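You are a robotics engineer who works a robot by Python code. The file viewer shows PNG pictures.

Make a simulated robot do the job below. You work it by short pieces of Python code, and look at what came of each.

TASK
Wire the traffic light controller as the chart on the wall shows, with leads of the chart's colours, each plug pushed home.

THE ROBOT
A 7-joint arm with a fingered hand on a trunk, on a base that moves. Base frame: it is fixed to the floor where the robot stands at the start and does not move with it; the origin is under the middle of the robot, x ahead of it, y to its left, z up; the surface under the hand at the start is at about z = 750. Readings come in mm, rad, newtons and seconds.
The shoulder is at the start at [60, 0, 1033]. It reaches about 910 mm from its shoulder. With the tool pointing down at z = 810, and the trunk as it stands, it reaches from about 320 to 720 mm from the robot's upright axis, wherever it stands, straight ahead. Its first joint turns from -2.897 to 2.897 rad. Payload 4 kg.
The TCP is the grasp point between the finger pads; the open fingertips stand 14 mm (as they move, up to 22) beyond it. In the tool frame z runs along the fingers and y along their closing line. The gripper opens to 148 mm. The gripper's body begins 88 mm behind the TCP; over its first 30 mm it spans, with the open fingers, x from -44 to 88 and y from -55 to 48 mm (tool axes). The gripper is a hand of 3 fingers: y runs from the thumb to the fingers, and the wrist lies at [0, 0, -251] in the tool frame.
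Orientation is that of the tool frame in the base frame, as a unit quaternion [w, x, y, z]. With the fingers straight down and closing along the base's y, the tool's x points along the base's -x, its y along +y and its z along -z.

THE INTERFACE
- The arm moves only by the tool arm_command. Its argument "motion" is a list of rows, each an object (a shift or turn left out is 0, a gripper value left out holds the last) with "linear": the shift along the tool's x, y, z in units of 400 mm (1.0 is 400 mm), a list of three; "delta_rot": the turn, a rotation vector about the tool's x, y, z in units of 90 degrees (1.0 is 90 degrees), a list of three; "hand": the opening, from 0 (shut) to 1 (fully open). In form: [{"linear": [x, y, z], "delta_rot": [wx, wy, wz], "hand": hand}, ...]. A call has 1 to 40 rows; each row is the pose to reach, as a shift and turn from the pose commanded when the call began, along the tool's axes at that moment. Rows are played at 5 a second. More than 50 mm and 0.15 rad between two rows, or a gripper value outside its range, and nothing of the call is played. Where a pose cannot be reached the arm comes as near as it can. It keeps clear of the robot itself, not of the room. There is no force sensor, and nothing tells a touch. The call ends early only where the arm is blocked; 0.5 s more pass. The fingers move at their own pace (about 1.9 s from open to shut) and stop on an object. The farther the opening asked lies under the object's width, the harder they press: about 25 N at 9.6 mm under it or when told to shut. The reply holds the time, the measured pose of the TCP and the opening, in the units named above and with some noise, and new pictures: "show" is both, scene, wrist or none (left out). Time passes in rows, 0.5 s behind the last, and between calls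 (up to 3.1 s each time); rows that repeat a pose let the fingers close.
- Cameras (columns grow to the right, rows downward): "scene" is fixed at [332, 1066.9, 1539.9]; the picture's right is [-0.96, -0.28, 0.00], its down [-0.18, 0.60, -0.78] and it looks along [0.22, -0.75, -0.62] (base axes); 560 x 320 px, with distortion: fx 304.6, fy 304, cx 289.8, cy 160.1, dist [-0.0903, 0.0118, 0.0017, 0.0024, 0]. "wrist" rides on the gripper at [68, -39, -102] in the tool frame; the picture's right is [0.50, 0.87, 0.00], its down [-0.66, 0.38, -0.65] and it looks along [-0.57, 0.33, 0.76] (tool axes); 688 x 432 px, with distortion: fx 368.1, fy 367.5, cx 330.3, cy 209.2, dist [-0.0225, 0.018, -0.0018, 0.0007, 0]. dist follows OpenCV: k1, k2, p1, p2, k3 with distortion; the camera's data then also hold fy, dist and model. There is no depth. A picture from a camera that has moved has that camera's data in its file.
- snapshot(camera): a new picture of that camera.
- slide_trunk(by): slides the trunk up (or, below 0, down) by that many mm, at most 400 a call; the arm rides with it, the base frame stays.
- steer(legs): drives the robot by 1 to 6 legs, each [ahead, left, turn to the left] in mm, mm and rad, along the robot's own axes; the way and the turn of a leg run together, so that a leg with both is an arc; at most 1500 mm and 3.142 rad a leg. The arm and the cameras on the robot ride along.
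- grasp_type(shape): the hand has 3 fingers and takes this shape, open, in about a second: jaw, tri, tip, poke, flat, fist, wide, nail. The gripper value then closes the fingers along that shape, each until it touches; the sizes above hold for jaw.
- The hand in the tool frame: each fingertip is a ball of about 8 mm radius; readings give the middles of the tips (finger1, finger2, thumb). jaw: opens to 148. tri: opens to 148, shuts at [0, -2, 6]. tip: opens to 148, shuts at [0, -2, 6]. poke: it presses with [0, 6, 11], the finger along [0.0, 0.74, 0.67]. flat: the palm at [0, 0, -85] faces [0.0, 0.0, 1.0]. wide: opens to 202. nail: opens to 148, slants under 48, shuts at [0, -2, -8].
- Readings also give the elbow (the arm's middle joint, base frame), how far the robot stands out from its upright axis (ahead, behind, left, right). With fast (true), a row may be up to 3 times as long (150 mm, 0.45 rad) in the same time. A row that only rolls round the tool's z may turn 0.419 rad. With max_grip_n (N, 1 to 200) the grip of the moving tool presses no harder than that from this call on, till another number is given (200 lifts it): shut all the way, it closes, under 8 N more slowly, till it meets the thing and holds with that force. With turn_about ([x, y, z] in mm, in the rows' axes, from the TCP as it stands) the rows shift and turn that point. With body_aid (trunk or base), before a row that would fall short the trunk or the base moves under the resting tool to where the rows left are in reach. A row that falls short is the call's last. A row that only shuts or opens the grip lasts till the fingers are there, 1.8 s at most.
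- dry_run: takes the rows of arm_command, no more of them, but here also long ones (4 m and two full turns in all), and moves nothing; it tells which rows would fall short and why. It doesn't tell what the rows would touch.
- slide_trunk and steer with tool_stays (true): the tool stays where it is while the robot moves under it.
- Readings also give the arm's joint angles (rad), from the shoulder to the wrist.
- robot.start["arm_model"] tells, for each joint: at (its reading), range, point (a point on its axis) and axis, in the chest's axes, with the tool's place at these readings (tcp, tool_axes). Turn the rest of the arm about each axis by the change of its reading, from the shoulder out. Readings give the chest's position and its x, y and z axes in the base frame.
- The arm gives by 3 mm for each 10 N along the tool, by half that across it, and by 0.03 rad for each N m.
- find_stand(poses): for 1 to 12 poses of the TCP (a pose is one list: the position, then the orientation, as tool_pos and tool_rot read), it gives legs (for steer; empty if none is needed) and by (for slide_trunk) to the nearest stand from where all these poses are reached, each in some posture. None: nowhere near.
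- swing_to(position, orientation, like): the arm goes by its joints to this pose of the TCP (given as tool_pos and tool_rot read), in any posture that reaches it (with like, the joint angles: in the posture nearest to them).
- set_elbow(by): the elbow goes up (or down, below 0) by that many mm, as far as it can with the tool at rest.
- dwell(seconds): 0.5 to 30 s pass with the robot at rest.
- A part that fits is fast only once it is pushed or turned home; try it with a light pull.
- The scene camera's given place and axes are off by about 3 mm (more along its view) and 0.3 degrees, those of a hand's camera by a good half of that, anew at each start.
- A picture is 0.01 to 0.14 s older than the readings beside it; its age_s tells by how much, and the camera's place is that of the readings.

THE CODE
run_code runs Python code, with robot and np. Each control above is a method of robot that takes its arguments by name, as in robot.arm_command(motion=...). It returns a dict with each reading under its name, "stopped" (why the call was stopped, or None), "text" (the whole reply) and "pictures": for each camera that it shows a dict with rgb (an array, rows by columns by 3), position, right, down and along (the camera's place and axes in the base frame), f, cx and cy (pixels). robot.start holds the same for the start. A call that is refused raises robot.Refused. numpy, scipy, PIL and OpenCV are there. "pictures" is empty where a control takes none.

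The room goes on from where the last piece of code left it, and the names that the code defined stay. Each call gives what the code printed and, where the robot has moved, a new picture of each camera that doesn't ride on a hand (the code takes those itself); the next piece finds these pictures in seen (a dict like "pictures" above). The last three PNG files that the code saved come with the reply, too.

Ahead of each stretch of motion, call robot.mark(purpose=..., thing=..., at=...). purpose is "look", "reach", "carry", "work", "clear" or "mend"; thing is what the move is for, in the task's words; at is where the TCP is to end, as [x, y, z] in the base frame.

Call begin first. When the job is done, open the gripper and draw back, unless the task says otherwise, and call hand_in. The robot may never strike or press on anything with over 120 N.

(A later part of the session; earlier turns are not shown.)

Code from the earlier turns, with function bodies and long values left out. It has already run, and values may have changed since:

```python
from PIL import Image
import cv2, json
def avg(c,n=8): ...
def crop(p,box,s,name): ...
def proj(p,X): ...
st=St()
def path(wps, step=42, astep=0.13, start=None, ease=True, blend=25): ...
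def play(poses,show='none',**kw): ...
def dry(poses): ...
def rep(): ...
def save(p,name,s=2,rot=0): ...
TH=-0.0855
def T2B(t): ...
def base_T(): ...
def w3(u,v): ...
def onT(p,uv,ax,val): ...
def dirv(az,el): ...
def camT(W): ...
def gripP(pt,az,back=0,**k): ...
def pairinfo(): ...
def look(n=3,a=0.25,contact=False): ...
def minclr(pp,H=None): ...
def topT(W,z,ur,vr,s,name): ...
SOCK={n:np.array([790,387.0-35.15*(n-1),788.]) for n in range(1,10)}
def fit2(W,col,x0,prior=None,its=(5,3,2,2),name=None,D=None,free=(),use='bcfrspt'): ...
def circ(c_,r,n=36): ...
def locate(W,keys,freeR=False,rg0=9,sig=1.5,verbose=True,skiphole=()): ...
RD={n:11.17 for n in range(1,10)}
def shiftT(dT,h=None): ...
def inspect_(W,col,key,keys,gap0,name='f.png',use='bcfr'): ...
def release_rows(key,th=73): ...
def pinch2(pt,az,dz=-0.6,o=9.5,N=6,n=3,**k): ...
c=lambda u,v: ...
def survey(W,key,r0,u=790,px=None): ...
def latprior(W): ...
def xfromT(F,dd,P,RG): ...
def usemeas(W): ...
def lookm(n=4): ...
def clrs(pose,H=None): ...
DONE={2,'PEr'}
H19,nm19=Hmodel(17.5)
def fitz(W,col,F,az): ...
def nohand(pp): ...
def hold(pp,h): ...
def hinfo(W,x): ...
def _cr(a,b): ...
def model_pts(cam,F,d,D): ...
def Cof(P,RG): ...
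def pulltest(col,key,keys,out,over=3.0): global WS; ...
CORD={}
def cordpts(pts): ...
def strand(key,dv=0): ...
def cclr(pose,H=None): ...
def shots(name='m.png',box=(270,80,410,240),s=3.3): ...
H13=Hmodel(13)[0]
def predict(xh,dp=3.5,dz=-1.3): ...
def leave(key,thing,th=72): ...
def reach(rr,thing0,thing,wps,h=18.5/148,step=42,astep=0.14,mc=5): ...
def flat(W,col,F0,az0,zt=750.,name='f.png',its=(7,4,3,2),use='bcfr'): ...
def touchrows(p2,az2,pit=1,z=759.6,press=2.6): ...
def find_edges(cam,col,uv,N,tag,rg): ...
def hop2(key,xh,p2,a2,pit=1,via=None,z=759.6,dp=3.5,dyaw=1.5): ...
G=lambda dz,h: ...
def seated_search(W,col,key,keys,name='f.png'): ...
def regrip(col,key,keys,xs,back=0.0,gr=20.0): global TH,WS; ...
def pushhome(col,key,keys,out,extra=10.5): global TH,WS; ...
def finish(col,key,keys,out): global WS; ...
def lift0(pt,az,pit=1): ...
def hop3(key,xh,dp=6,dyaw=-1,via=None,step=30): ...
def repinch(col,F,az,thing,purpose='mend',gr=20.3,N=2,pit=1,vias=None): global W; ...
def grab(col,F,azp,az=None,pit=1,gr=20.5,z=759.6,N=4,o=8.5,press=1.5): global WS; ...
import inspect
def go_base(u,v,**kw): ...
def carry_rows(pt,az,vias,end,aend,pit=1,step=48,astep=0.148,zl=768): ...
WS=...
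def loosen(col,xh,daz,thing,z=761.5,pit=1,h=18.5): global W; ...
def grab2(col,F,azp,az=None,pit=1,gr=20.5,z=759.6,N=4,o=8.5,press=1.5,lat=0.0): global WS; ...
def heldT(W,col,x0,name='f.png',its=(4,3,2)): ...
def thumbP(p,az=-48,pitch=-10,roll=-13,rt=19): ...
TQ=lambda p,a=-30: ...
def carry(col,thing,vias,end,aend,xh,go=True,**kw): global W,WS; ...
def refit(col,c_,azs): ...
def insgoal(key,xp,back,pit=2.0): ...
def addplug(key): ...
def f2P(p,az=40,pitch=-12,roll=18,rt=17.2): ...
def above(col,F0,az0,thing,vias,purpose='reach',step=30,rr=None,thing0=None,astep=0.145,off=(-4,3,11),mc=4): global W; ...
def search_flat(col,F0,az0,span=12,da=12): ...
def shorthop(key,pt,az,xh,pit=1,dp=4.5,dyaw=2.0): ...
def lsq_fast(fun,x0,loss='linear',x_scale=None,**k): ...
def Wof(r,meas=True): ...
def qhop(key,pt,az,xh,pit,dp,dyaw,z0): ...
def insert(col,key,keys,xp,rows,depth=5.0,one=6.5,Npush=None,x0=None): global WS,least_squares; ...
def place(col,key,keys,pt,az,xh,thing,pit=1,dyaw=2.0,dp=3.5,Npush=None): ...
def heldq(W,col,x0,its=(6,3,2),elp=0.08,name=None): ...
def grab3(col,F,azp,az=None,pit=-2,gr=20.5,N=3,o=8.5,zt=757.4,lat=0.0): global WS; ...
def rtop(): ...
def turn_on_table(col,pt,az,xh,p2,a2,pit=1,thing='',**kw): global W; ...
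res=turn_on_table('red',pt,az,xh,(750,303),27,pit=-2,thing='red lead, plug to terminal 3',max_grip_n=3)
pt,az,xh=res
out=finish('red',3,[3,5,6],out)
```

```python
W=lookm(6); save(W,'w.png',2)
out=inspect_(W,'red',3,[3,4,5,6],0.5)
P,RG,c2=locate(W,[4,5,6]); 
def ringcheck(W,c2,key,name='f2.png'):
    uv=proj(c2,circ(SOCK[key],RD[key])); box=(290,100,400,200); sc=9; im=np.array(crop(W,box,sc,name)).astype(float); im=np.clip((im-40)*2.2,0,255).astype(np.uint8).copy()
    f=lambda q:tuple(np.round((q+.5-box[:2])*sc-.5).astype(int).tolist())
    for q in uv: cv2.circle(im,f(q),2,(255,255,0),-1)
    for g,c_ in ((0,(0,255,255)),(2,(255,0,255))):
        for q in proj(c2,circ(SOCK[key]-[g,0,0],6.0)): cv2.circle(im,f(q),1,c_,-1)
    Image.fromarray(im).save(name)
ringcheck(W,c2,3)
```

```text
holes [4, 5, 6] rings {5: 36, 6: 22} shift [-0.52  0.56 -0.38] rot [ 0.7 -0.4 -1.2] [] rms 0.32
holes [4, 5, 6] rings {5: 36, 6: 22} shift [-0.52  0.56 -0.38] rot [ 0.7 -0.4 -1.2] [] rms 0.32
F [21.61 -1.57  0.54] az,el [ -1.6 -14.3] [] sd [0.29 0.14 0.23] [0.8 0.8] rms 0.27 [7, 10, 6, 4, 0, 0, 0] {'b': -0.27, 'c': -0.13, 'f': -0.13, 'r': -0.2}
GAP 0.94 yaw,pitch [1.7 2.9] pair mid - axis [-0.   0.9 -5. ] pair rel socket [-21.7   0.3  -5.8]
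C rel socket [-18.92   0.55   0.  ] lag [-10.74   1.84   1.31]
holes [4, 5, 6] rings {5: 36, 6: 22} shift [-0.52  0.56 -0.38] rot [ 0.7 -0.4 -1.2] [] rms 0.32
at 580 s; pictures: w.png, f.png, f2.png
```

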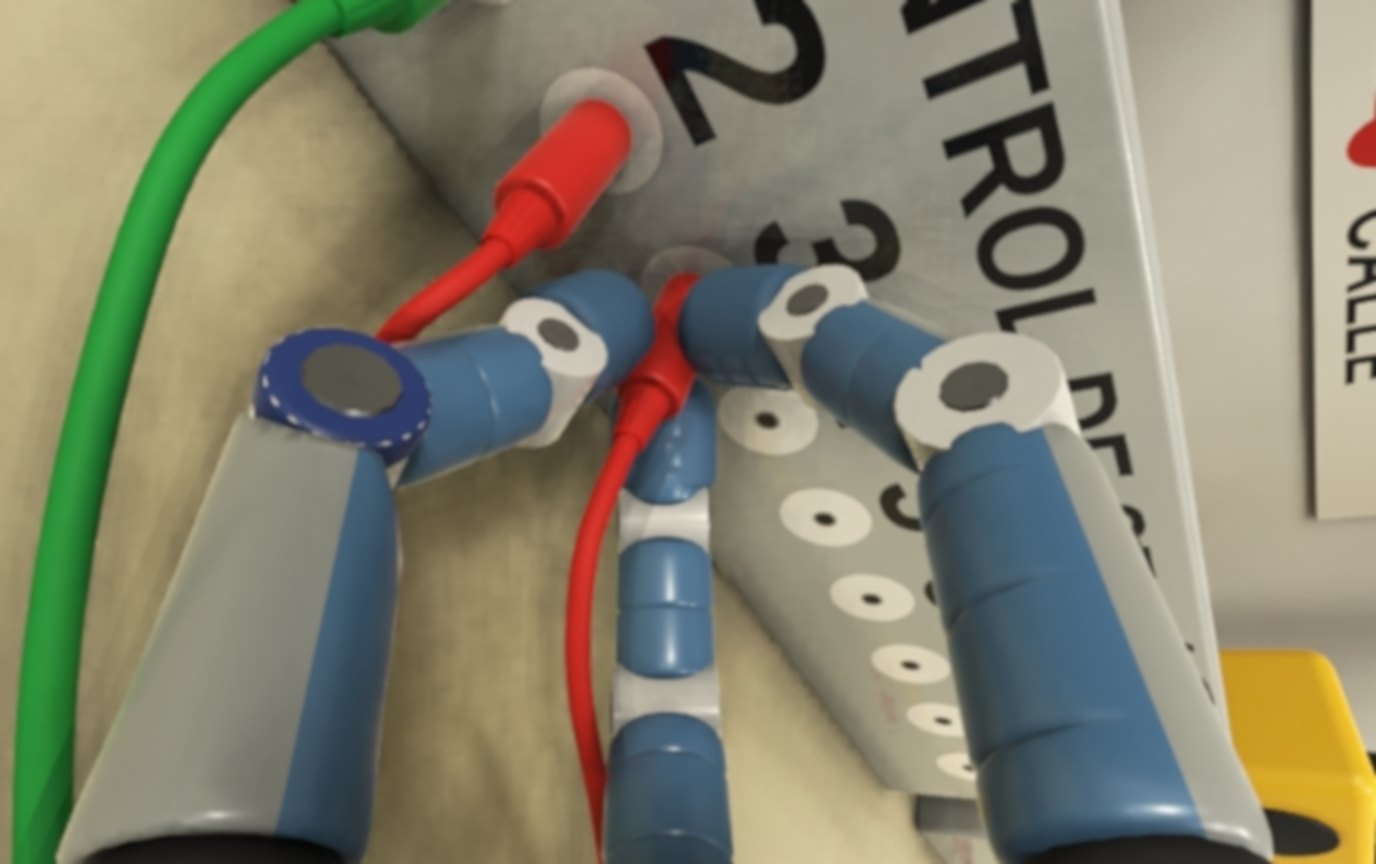

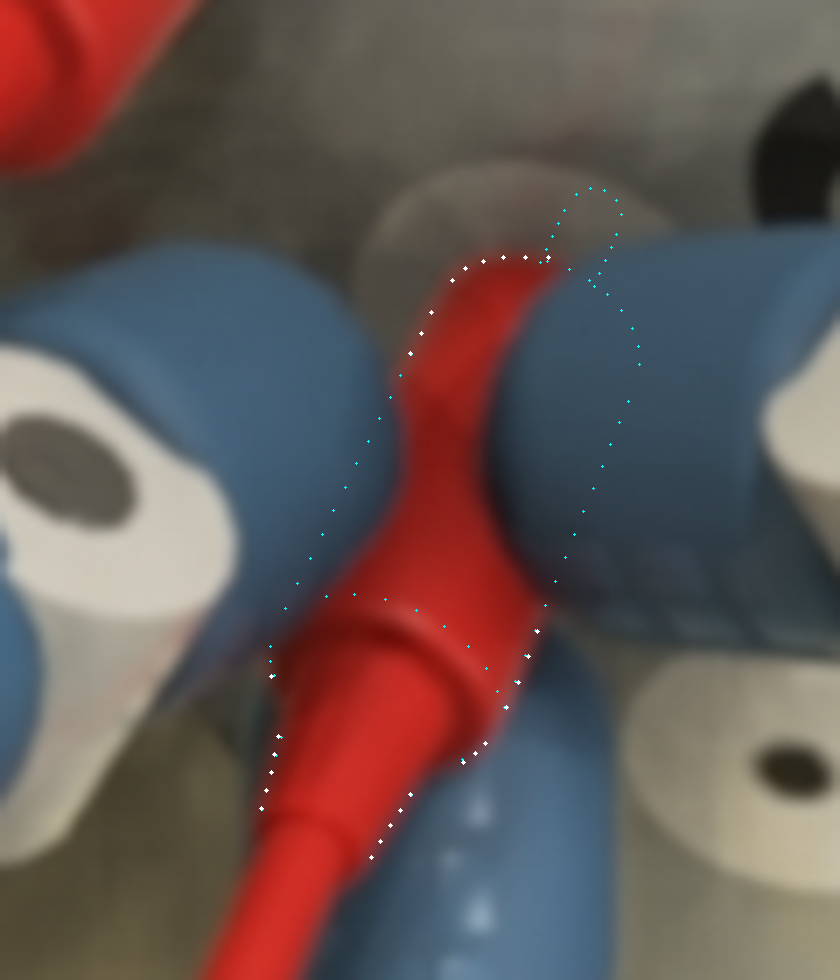

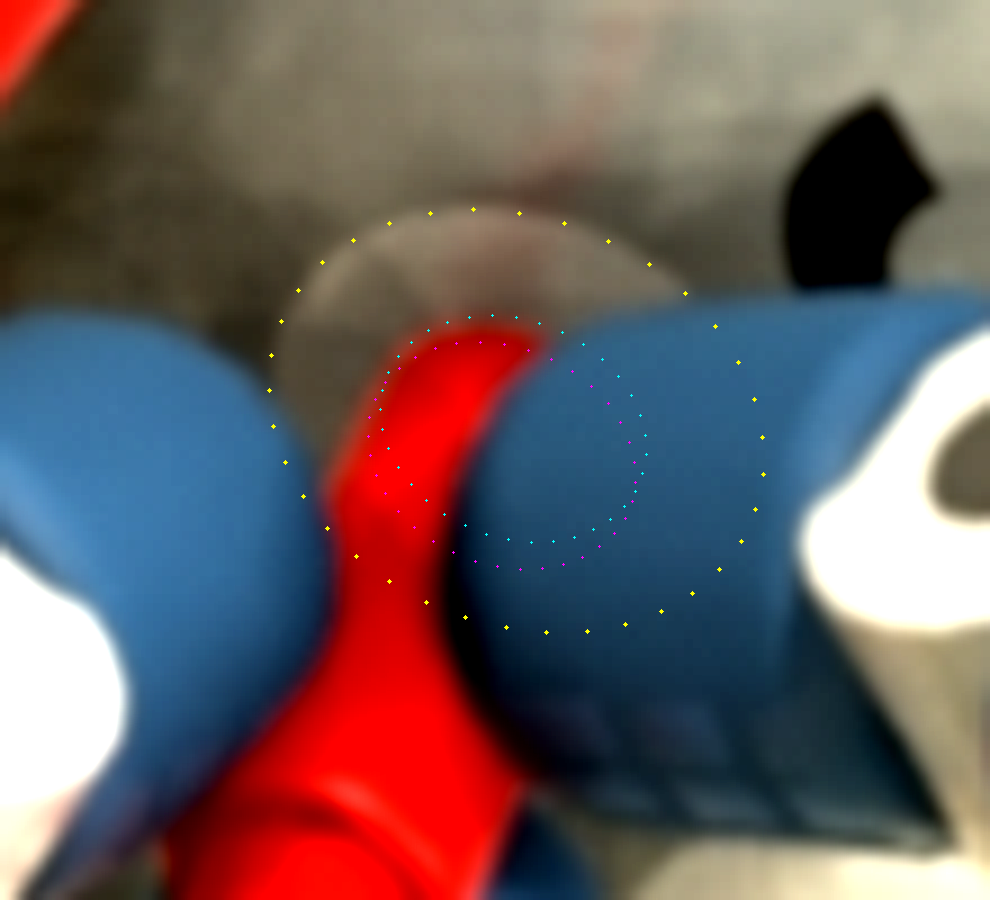

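```python
r=play([shiftT([0.5,1.0,0.3]),shiftT([2.5,1.2,0.3]),shiftT([2.5,1.2,0.3])]); print(r['time_s'],pairinfo())
W=lookm(3); Wp=W; out=inspect_(W,'red',3,[3,4,5,6],0.5)
out=pulltest('red',3,[3,4,5,6],out); W=WS[0]; WS=[Wp,W]; shots(s=4.5); P,RG,c2=locate(W,[4,5,6]); ringcheck(W,c2,3)
```

```text
580.9 w 8.7 sep 19.6 top [9.9, 0.8, 15.3] f2 [-0.2, -9.8, 1.1] th [0.4, 9.7, 1.0]
holes [4, 5, 6] rings {4: 11, 5: 36, 6: 24} shift [-0.14  0.52 -0.89] rot [ 0.3 -0.3 -0.1] [] rms 0.3
holes [4, 5, 6] rings {4: 11, 5: 36, 6: 24} shift [-0.14  0.52 -0.89] rot [ 0.3 -0.3 -0.1] [] rms 0.3
F [21.44 -1.9   0.08] az,el [ -1.5 -14.5] [] sd [0.3  0.15 0.23] [0.8 0.9] rms 0.3 [7, 10, 6, 4, 0, 0, 0] {'b': -0.33, 'c': -0.16, 'f': -0.13, 'r': -0.2}
GAP 0.73 yaw,pitch [1.9 2.6] pair mid - axis [-0.   1.3 -4.5] pair rel socket [-21.5   0.7  -5.2]
C rel socket [-18.69   0.91   0.5 ] lag [-13.04   1.     1.52]
581.8 w 8.0 sep 18.5 top [10.9, 1.4, 16.0] f2 [1.9, -8.8, 1.2] th [0.4, 9.7, 1.0]
holes [4, 5, 6] rings {4: 11, 5: 36, 6: 24} shift [ 0.04  1.28 -0.38] rot [ 1.1 -0.2 -0.3] [] rms 0.3
holes [4, 5, 6] rings {4: 11, 5: 36, 6: 24} shift [ 0.04  1.28 -0.38] rot [ 1.1 -0.2 -0.3] [] rms 0.3
F [23.06 -1.66 -0.08] az,el [ -1.8 -15.4] [] sd [0.29 0.14 0.23] [0.8 0.8] rms 0.28 [8, 10, 6, 3, 0, 0, 0] {'b': -0.26, 'c': -0.24, 'f': -0.1, 'r': -0.09}
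GAP 0.96 yaw,pitch [1.4 1.9] pair mid - axis [-0.   1.5 -4.8] pair rel socket [-22.3   1.   -5.3]
C rel socket [-20.49   0.65   0.11] lag [1.23 1.11 1.32]
holes [4, 5, 6] rings {4: 11, 5: 36, 6: 24} shift [ 0.04  1.28 -0.38] rot [ 1.1 -0.2 -0.3] [] rms 0.3
at 582 s; pictures: scene, f.png, m.png, f2.png
```

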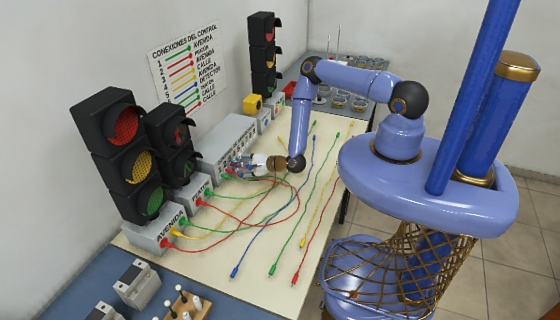

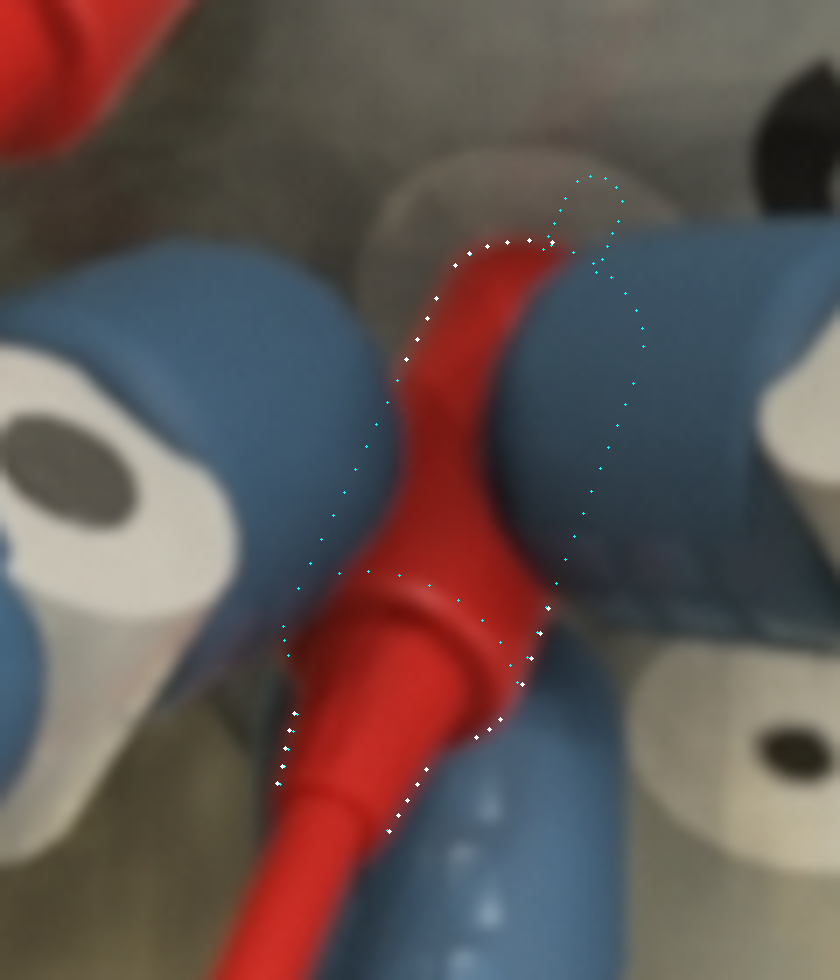

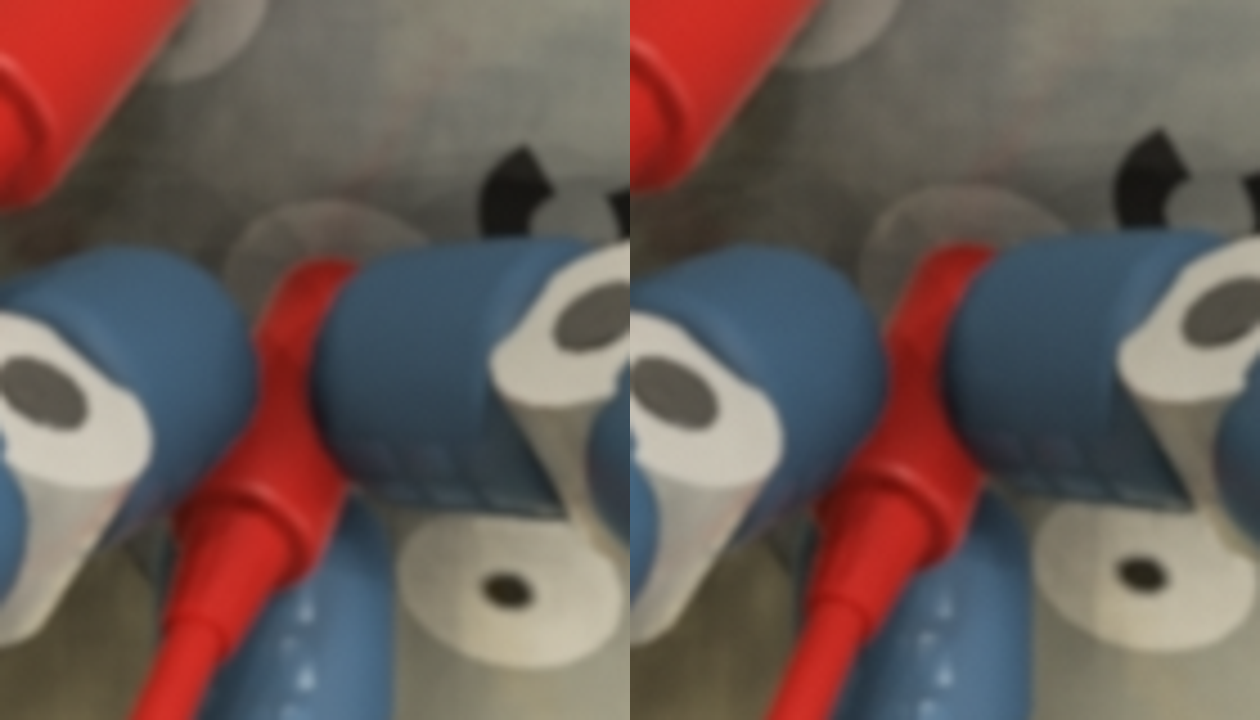

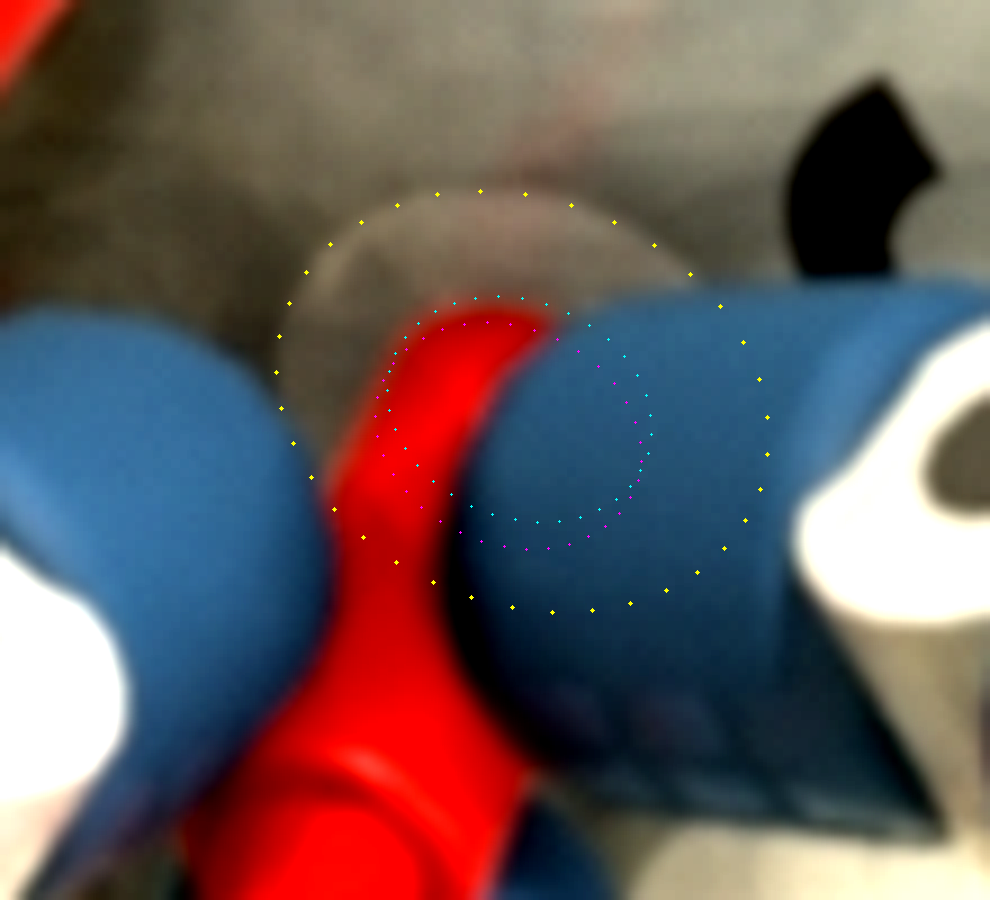

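```python
DONE.add(3); addplug(3); CORD[3]=cordpts([[752,317,788],[737,313,786],[718,297,778],[700,272,765],[685,245,756]])
rr=release_rows(3,TH); F0=np.array([417,560,756.]); az0=90
vias=[gripP([700,322,845],10,pitch=2),gripP([520,450,830],55)]
g=gripP([417,535,772],90,pitch=1)
pp=hold(path(vias+[g],start=rr[-1][:2],step=45,astep=0.145,blend=15),18.5/148); print(len(pp),minclr(pp,H19)); print(dry(rr+pp))
pt_=np.array([417,540,759.6]); 
import copy
vs=[(440,535,772,80),(540,440,778,50),(615,310,778,28),(690,262,776,22)]
r0=lift0(pt_,90); rows=path([gripP(v[:3],v[3],pitch=1) for v in vs]+[gripP([751,262,763],22,pitch=1)],start=r0[-1],step=48,astep=0.148,blend=20,ease=False)
print(len(rows),[(i,cclr(q,H13)) for i,q in enumerate(rows) if cclr(q,H13)]); print(dry(rr[-1:]+pp[::2]+r0+rows))
S=avg('scene',8); topT(S,755,(330,830),(-290,790),1.3,'t.png')
```

```text
13 25.7
would fall short: row 11, 12 (row 11: joint 4 at its end (1 is at the shoulder); short by 11.0 mm and 0.035 rad; another posture of the arm reaches the last pose; with body_aid the robot looks for a place from which the rows are in reach)
fingertips at the last pose, as now bent (base frame): [[461.0, 508.0, 787.0], [469.0, 498.0, 773.0], [450.0, 498.0, 773.0]]
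11 [(8, {1: (11.7, 'th')}), (9, {3: (-2.5, 'th')}), (10, {3: (-8.3, 'th')})]
would fall short: row 5 (row 5: joint 4 at its end (1 is at the shoulder); short by 11.0 mm and 0.035 rad; another posture of the arm reaches the last pose; with body_aid the robot looks for a place from which the rows are in reach)
fingertips at the last pose, as now bent (base frame): [[780.0, 201.0, 777.0], [774.0, 189.0, 764.0], [767.0, 207.0, 764.0]]
at 582 s; pictures: scene, t.png
```

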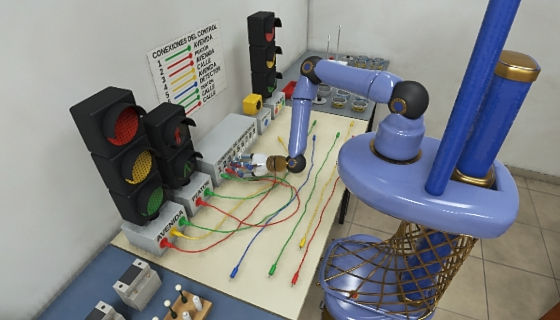

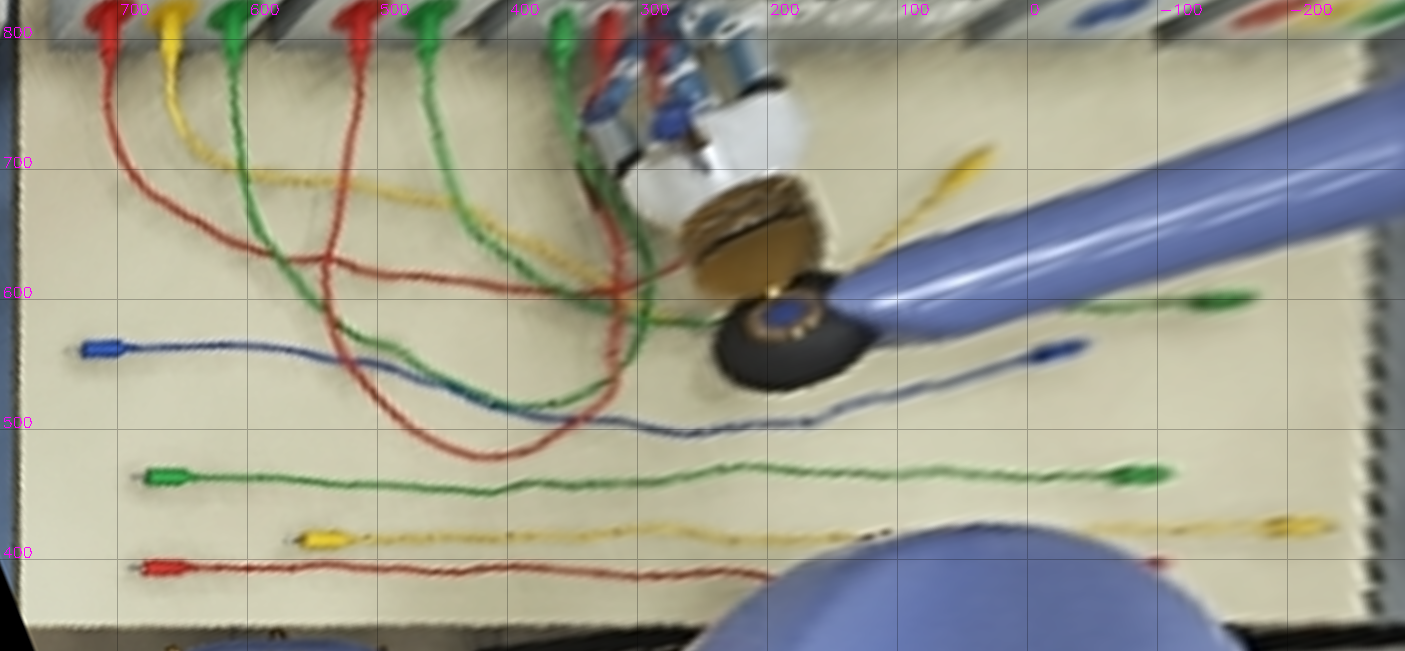

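```python
print({k:v for k,v in st.r.items() if k not in('pictures','text')})
am=robot.start['arm_model']; print(am)
```

```text
{'stopped': None, 'time_s': 581.8, 'tool_pos': [788.0, 249.4, 789.8], 'tool_rot': [0.164, 0.778, 0.196, 0.574], 'grip_width': 8.0, 'shape': 'jaw', 'fingertips': [[11.2, 4.9, 5.6], [-8.9, 5.0, 6.4], [-0.5, -11.5, 5.3]], 'joint angles': [0.422, 1.494, 0.541, 1.981, -0.202, -1.414, 0.426], 'elbow': [534.3, 80.7, 1134.7], "joints allow a turn about the tool's z of": [3.316, -5.411], 'trunk travel left (down, up)': [-577.0, 13.0], 'robot x, y, heading': [172.8, 235.6, -0.086], 'stands out': [633.0, 310.0, 329.0, 308.0], 'chest position': [170.6, 235.6, 1140.6], 'chest axes': [[0.996, -0.0888, 0.0], [0.0888, 0.996, -0.0002], [0.0, 0.0002, 1.0]]}
{'at': [0.76829, 0.13439, 0.02269, 1.65754, -0.00314, 1.34966, -2.31588], 'range': [[-2.86234, 2.86234], [-1.46608, 2.05949], [-2.56563, 2.56563], [0.03491, 2.56563], [-2.86234, 2.86234], [-2.00713, 2.00713], [-3.00197, 3.00197]], 'point': [[60.0, 0.0, -161.7], [60.0, 0.0, 0.2], [69.7, -9.4, 100.3], [119.0, -55.9, 328.9], [199.0, -129.9, 341.8], [356.8, -275.3, 293.6], [356.8, -275.3, 223.6]], 'axis': [[0.0, 0.0, -1.0], [0.6949, 0.7191, 0.0], [0.0964, -0.0932, 0.991], [0.6785, 0.7346, 0.0031], [0.7172, -0.6615, -0.2193], [0.678, 0.7351, 0.0], [0.0, 0.0, -1.0]], 'slides': [False, False, False, False, False, False, False], 'tcp': [356.8, -275.4, 42.9], 'tool_axes': [[-1.0, 0.0, 0.0], [0.0, 1.0, 0.0], [0.0, 0.0, -1.0]]}
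at 582 s; pictures: none, as the robot has not moved
```

```python
rr=release_rows(3,TH)
pp=hold(path([gripP([700,335,845],14,pitch=2)],start=rr[-1][:2],step=30,astep=0.12,ease=True),18.5/148); print(len(pp),minclr(pp,H19),[cclr(q) for q in pp],dry(rr+pp)[:22])
robot.mark(purpose='clear',thing='red plug in terminal 3',at=pp[-1][0].round(0).tolist()); play(rr+pp,max_grip_n=200)
Wa=look(2); save(Wa,'w.png',2)
robot.mark(purpose='reach',thing='yellow lead, plug for terminal 4',at=gripP([417,535,772],90)[0].round(0).tolist())
r=go_base(90,132); print(r['stopped'],base_T()); rep()
S=avg('scene',8); topT(S,755,(330,830),(-290,790),1.3,'t.png')
```

```text
4 17.1 [{}, {}, {}, {}] every row is in reach

None (array([ 86.29854865, 131.34934526]), -0.087)
t 586.2 pos [650.9, 159.9, 853.9] err [0. 0. 0.] rerr [0. 0. 0.] w 18.3 tips [[15.2, 7.7, 6.1], [-15.0, 8.1, 5.9], [0.4, -17.7, 5.8]] q [0.559, 1.134, 0.661, 2.351, -0.035, -1.094, 0.314] base [97.2, 123.5, -0.087]
at 586 s; pictures: scene, w.png, t.png
```

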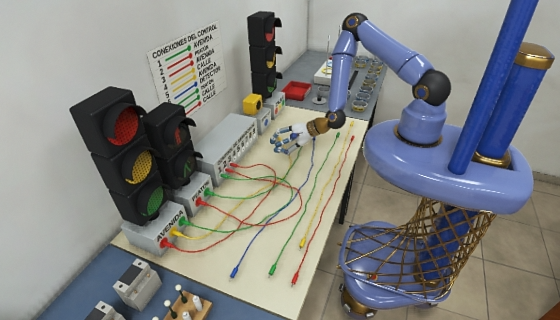

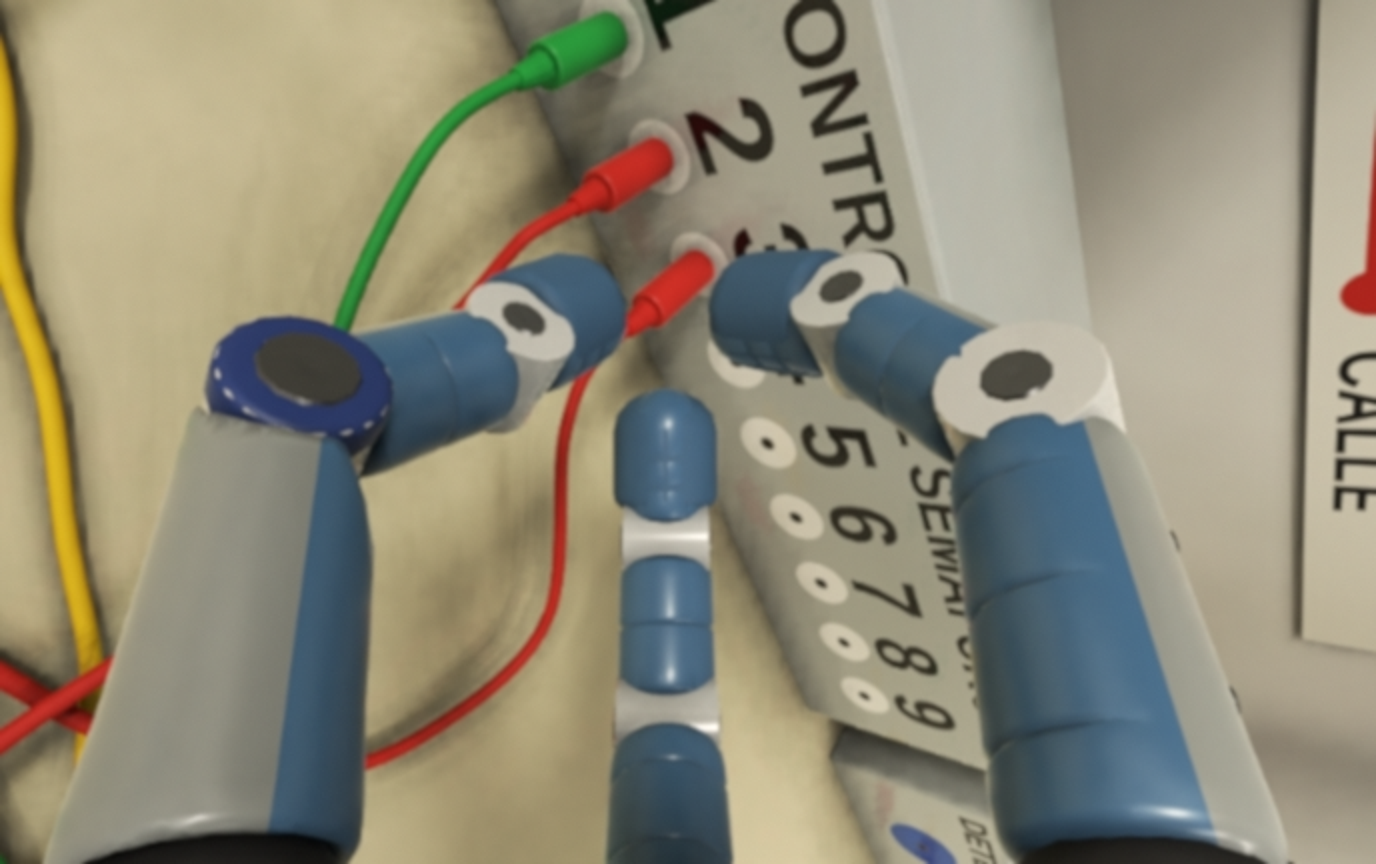

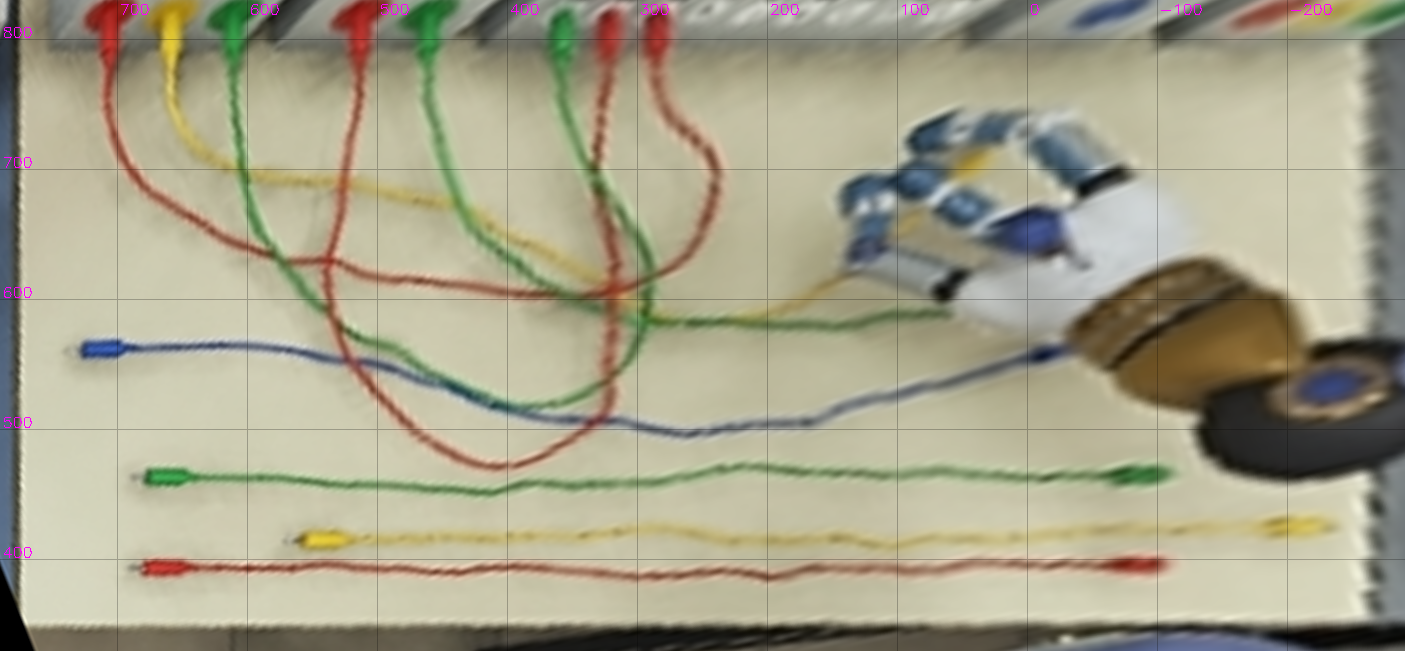

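```python
CS=camT(S)['position']
def strand3d(W,pxs,poly):
    poly=np.array(poly,float); pl=np.vstack([np.linspace(a,b,20) for a,b in zip(poly[:-1],poly[1:])]); out=[]
    for p in pxs:
        zs=np.arange(752,791,1.); X=np.array([onT(W,[w3(*p)],2,z)[0] for z in zs]); Y=CS+(X-CS)*((755-CS[2])/(X[:,2]-CS[2]))[:,None]
        D=np.linalg.norm(Y[:,None,:2]-pl[None],axis=2).min(1); i=D.argmin(); out.append(np.r_[X[i],D[i]])
    return np.array(out)
print(strand3d(Wa,[(582,380),(565,440),(560,520),(555,590),(535,645),(490,690),(430,740),(375,765)],[(785,285),(760,283),(740,271),(720,251),(700,240),(680,240),(660,246),(630,265),(615,290)]).round(0).tolist())
for k,col in ((1,'green'),(2,'red'),(3,'red')):
    P,RG,c2=locate(Wa,[5,6,7],verbose=False); x0=xfromT(SOCK[k]-[0.5,0,0],np.array([1.,0,0]),P,RG); s_=(SOCK[k]-P)@RG
    def pr(y):
        dd=dirv(y[3],y[4]); v=s_-y[:3]; v=v-(v@dd)*dd; return list(v[1:]/0.4)+list((RG@dd)[1:]/0.02)
    f=fit2(Wa,col,x0,prior=pr,use='bcfr'); print(k,'gap',(SOCK[k]-(P+RG@f['x'][:3])).round(2),round(f['rms'],2),list(f['n'].values()))
```

```text
[[730.0, 314.0, 789.0, 0.0], [718.0, 303.0, 787.0, 0.0], [708.0, 282.0, 781.0, 0.0], [704.0, 253.0, 763.0, 0.0], [693.0, 236.0, 752.0, 1.0], [673.0, 238.0, 752.0, 2.0], [652.0, 242.0, 752.0, 6.0], [637.0, 250.0, 752.0, 7.0]]
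1 gap [0.08 0.02 0.05] 0.14 [28, 10, 13, 6, 0, 0, 0]
2 gap [ 0.45 -0.29  0.19] 0.16 [28, 10, 13, 6, 0, 0, 0]
3 gap [0.75 0.15 0.08] 0.11 [24, 5, 9, 6, 0, 0, 0]
at 586 s; pictures: none, as the robot has not moved
```

```python
CORD[3]=cordpts([[752,317,788],[730,312,787],[716,299,783],[708,280,776],[703,253,762],[693,236,753],[660,240,752]])
CORD[2]=cordpts([[752,351.8,788],[735,352,785],[713,350,775],[695,340,765],[675,330,759],[640,320,755]])
CORD[1]=cordpts([[752,387,788],[735,385,785],[713,365,776],[695,342,768],[675,318,760],[640,296,755]])
o=above('yellow',[416,560,756],90,'yellow lead, plug for terminal 4',[gripP([500,420,820],62)],step=45,off=(-6,5,15))
```

```text
11 clr 144.0 [] every row is in reach

t 589.0 pos [456.8, 496.4, 782.2] err [ 1.8  0.1 -1.5] rerr [-0.002 -0.005 -0.006] w 18.3 tips [[15.2, 7.7, 6.1], [-15.0, 8.1, 5.9], [0.4, -17.7, 5.8]] q [0.094, 1.421, 0.712, 2.093, -0.705, -0.456, 0.154] base [97.4, 123.9, -0.087]
[ 1.4  0.4 -0.6]
start 16.5 [413. 552. 756.] 90
yellow F [413.6 553.8 756. ] az 91.0 rms 0.36 [14, 9, 5, 3, 0, 0, 0]
at 589 s; pictures: scene, w.png, f.png
```

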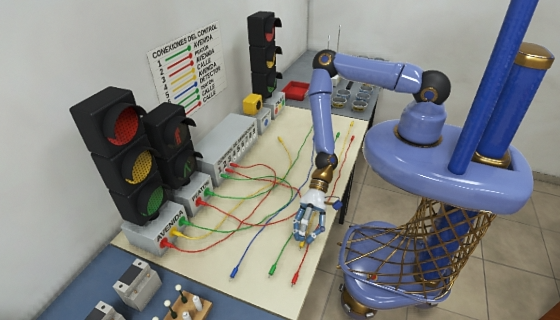

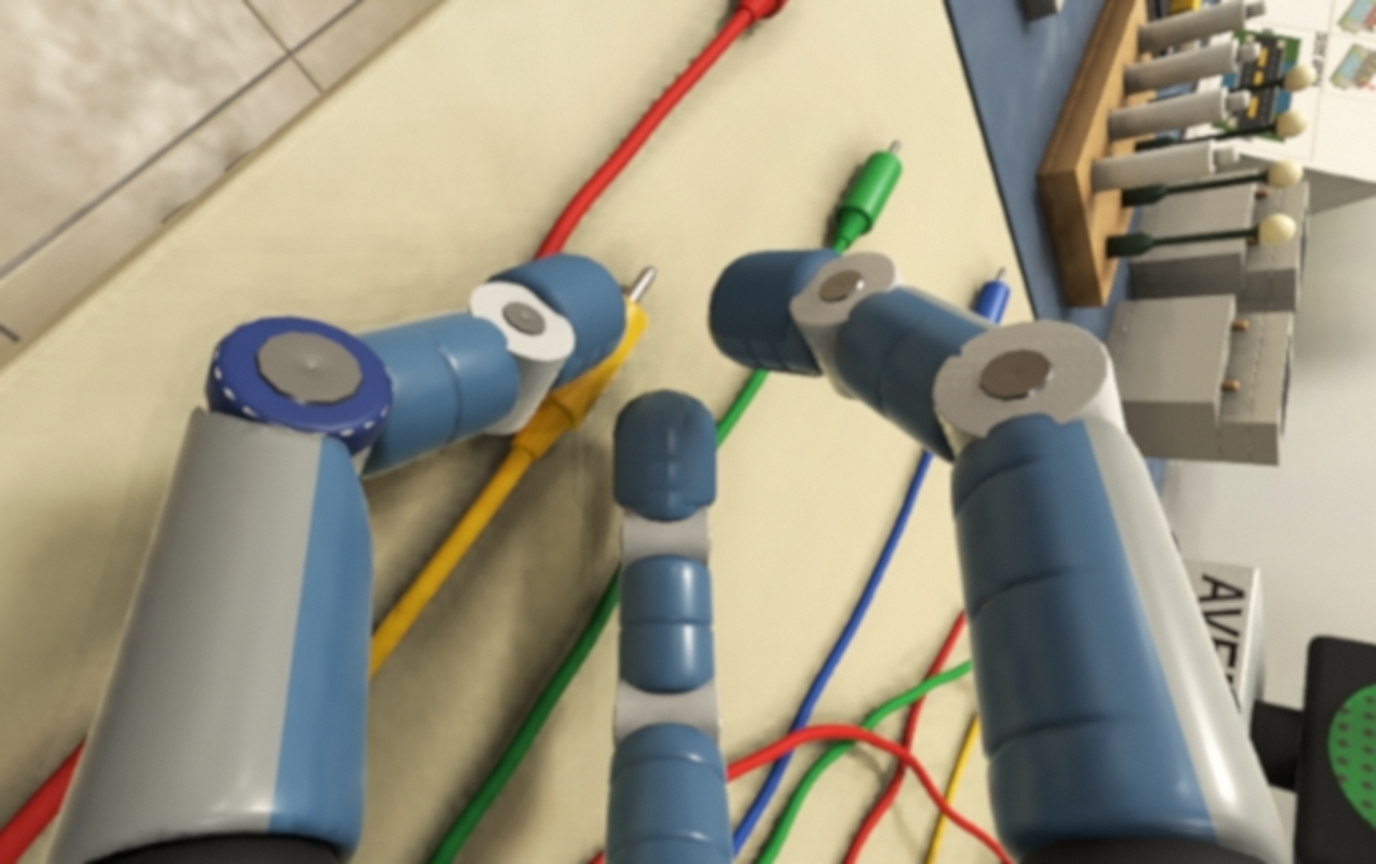

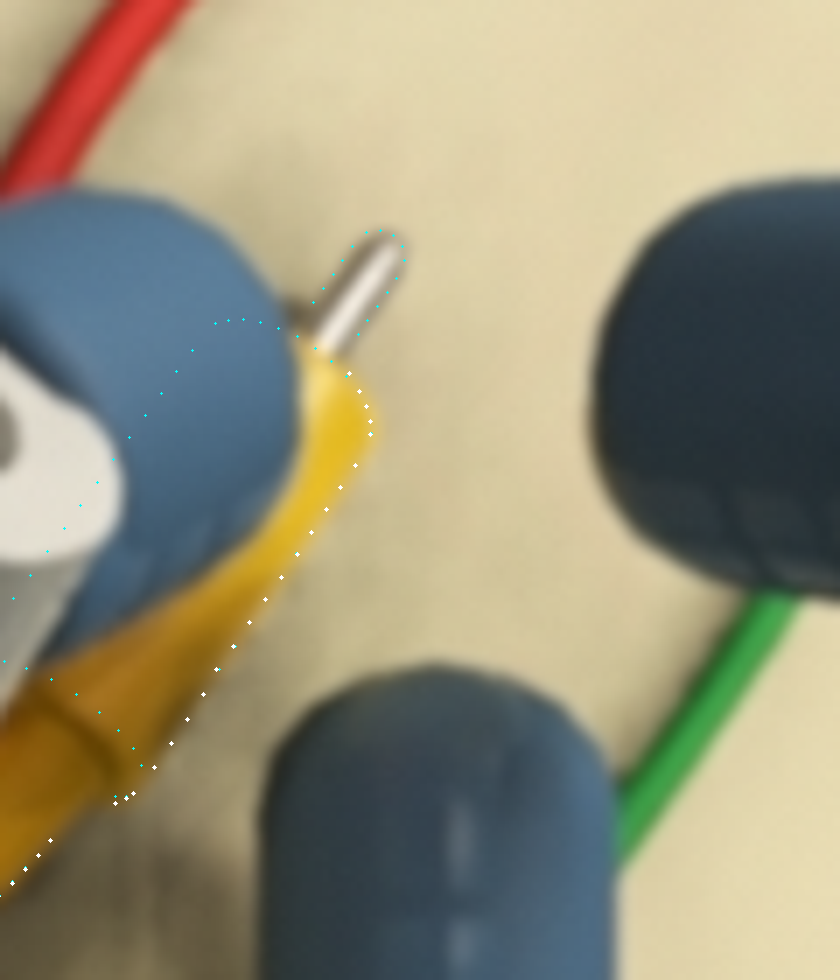

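```python
F,az,ok=o; print(onT(W,[w3(*p) for p in [(745,15),(650,122),(560,235),(70,775)]],2,752)[:,:2].round(1).tolist())
FG=onT(W,[w3(888,157),w3(857,218),w3(997,284)],2,756); print(FG.round(1).tolist())
USE='bcfrpt'
pt,xh,ok=grab('yellow',F+[1.0,0,0],az,gr=20.0,N=2.5,pit=-2); save(WS[0],'w.png',2); print(ok,rtop())
```

```text
[[394.3, 644.7], [393.1, 594.6], [393.8, 555.6], [389.1, 441.0]]
[[462.2, 678.9, 756.0], [463.3, 648.6, 756.0], [560.1, 726.7, 756.0]]
down 589.7 w 18.3 sep 28.6 top [14.1, 0.9, 19.8] f2 [-0.6, -14.5, -1.6] th [-1.2, 14.1, -1.1]
shut 590.9 w 11.4 sep 22.8 top [7.8, -0.6, 14.8] f2 [1.4, -11.7, 1.0] th [0.0, 11.0, 0.9] [1.3 0.2 1.2]
F [19.94 -1.45  0.31] az,el [0.2 6.4] [] sd [0.39 0.33 0.49] [1.3 1.9] rms 0.72 [6, 2, 4, 3, 0, 5, 0] {'b': 0.52, 'c': -0.15, 'f': -0.27, 'r': -0.21, 'p': 0.42}
   axis at pair [ 0.7 -1.5 -1.9] h 2.8
True [ 9.4 13.  12.8]
at 591 s; pictures: scene, f.png, w.png
```

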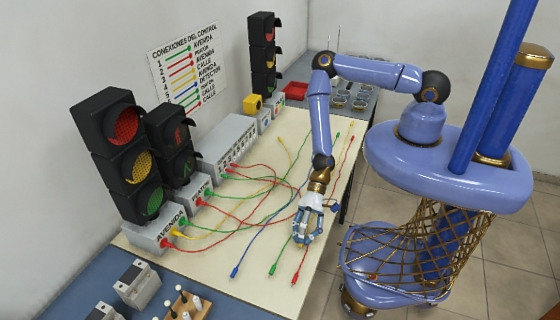

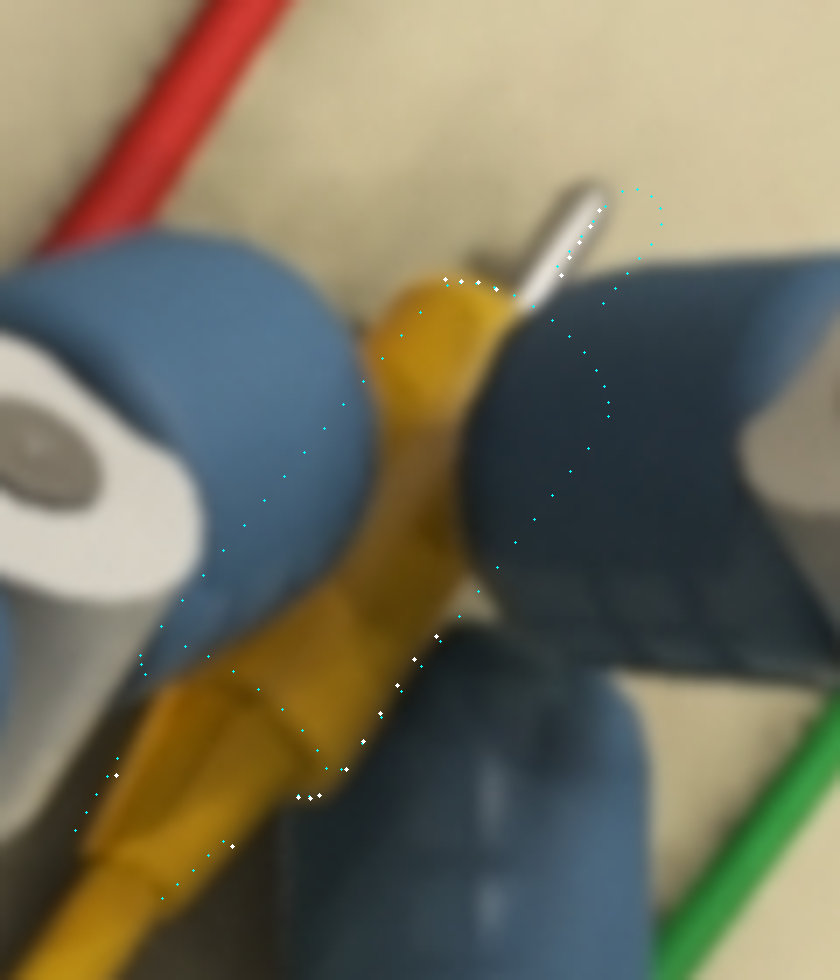

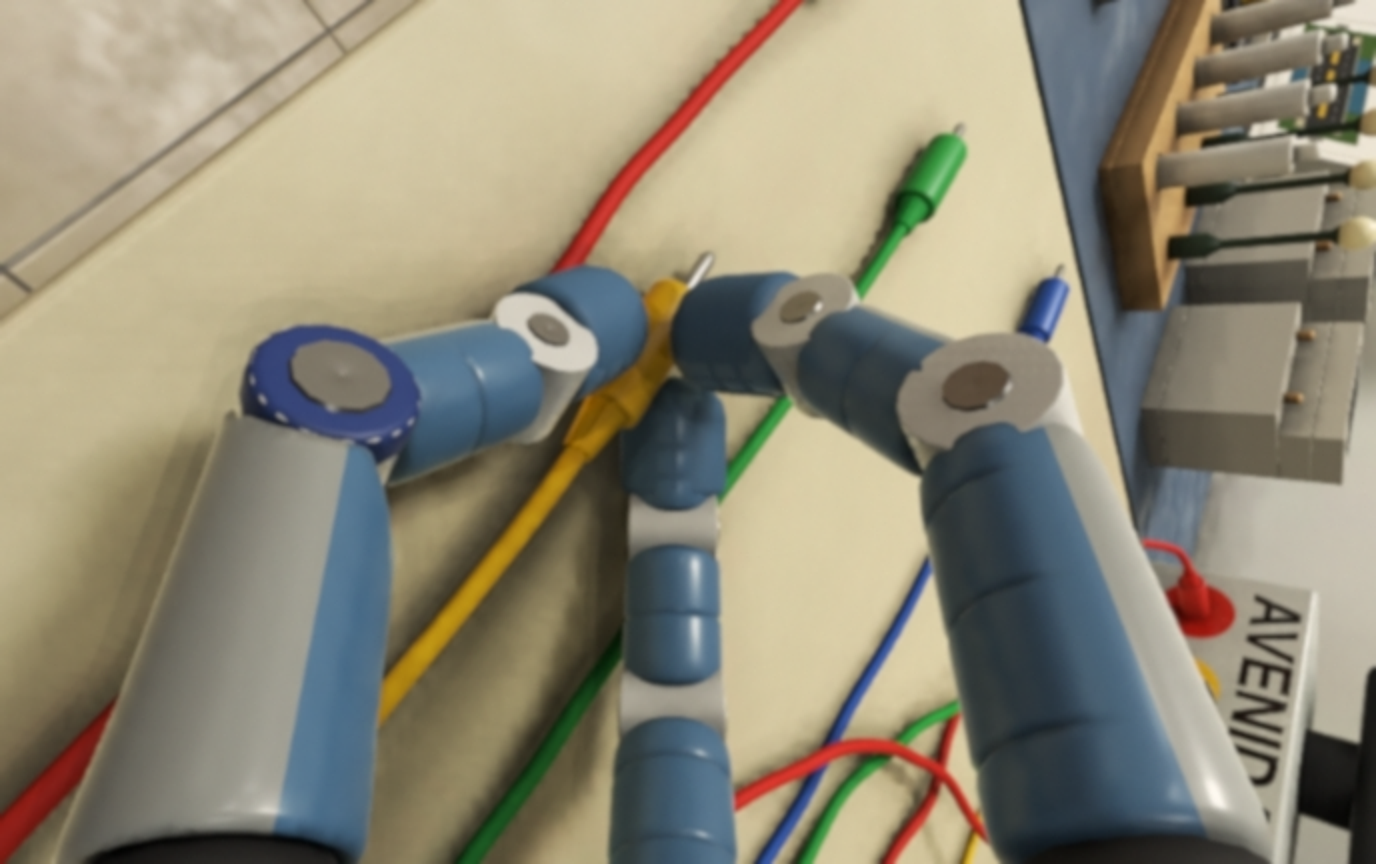

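```python
W=WS[0]; USE='bcfr'
xh,ok=heldq(W,'yellow',np.array([20,-1,-2.5,0.01,0.03]),its=(4,3,2),elp=0.03,name='f.png'); hinfo(W,xh)
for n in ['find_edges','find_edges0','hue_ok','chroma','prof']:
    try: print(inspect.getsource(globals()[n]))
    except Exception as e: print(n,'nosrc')
```

```text
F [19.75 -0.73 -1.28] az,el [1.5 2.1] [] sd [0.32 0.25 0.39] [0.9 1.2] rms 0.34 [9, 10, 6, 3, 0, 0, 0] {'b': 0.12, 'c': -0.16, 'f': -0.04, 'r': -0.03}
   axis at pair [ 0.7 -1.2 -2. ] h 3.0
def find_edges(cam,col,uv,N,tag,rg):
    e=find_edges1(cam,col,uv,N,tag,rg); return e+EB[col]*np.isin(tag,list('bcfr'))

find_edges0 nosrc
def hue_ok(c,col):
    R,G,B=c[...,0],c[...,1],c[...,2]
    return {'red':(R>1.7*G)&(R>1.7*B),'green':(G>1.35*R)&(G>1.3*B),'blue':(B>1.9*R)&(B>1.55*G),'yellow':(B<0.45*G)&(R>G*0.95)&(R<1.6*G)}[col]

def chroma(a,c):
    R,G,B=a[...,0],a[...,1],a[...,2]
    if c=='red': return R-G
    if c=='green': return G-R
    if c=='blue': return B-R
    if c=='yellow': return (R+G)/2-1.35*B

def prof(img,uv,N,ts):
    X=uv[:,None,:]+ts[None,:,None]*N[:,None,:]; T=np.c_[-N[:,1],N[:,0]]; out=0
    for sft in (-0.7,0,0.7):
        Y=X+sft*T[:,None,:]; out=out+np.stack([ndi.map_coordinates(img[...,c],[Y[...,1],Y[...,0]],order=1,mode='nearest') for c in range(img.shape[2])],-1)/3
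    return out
at 591 s; pictures: f.png
```

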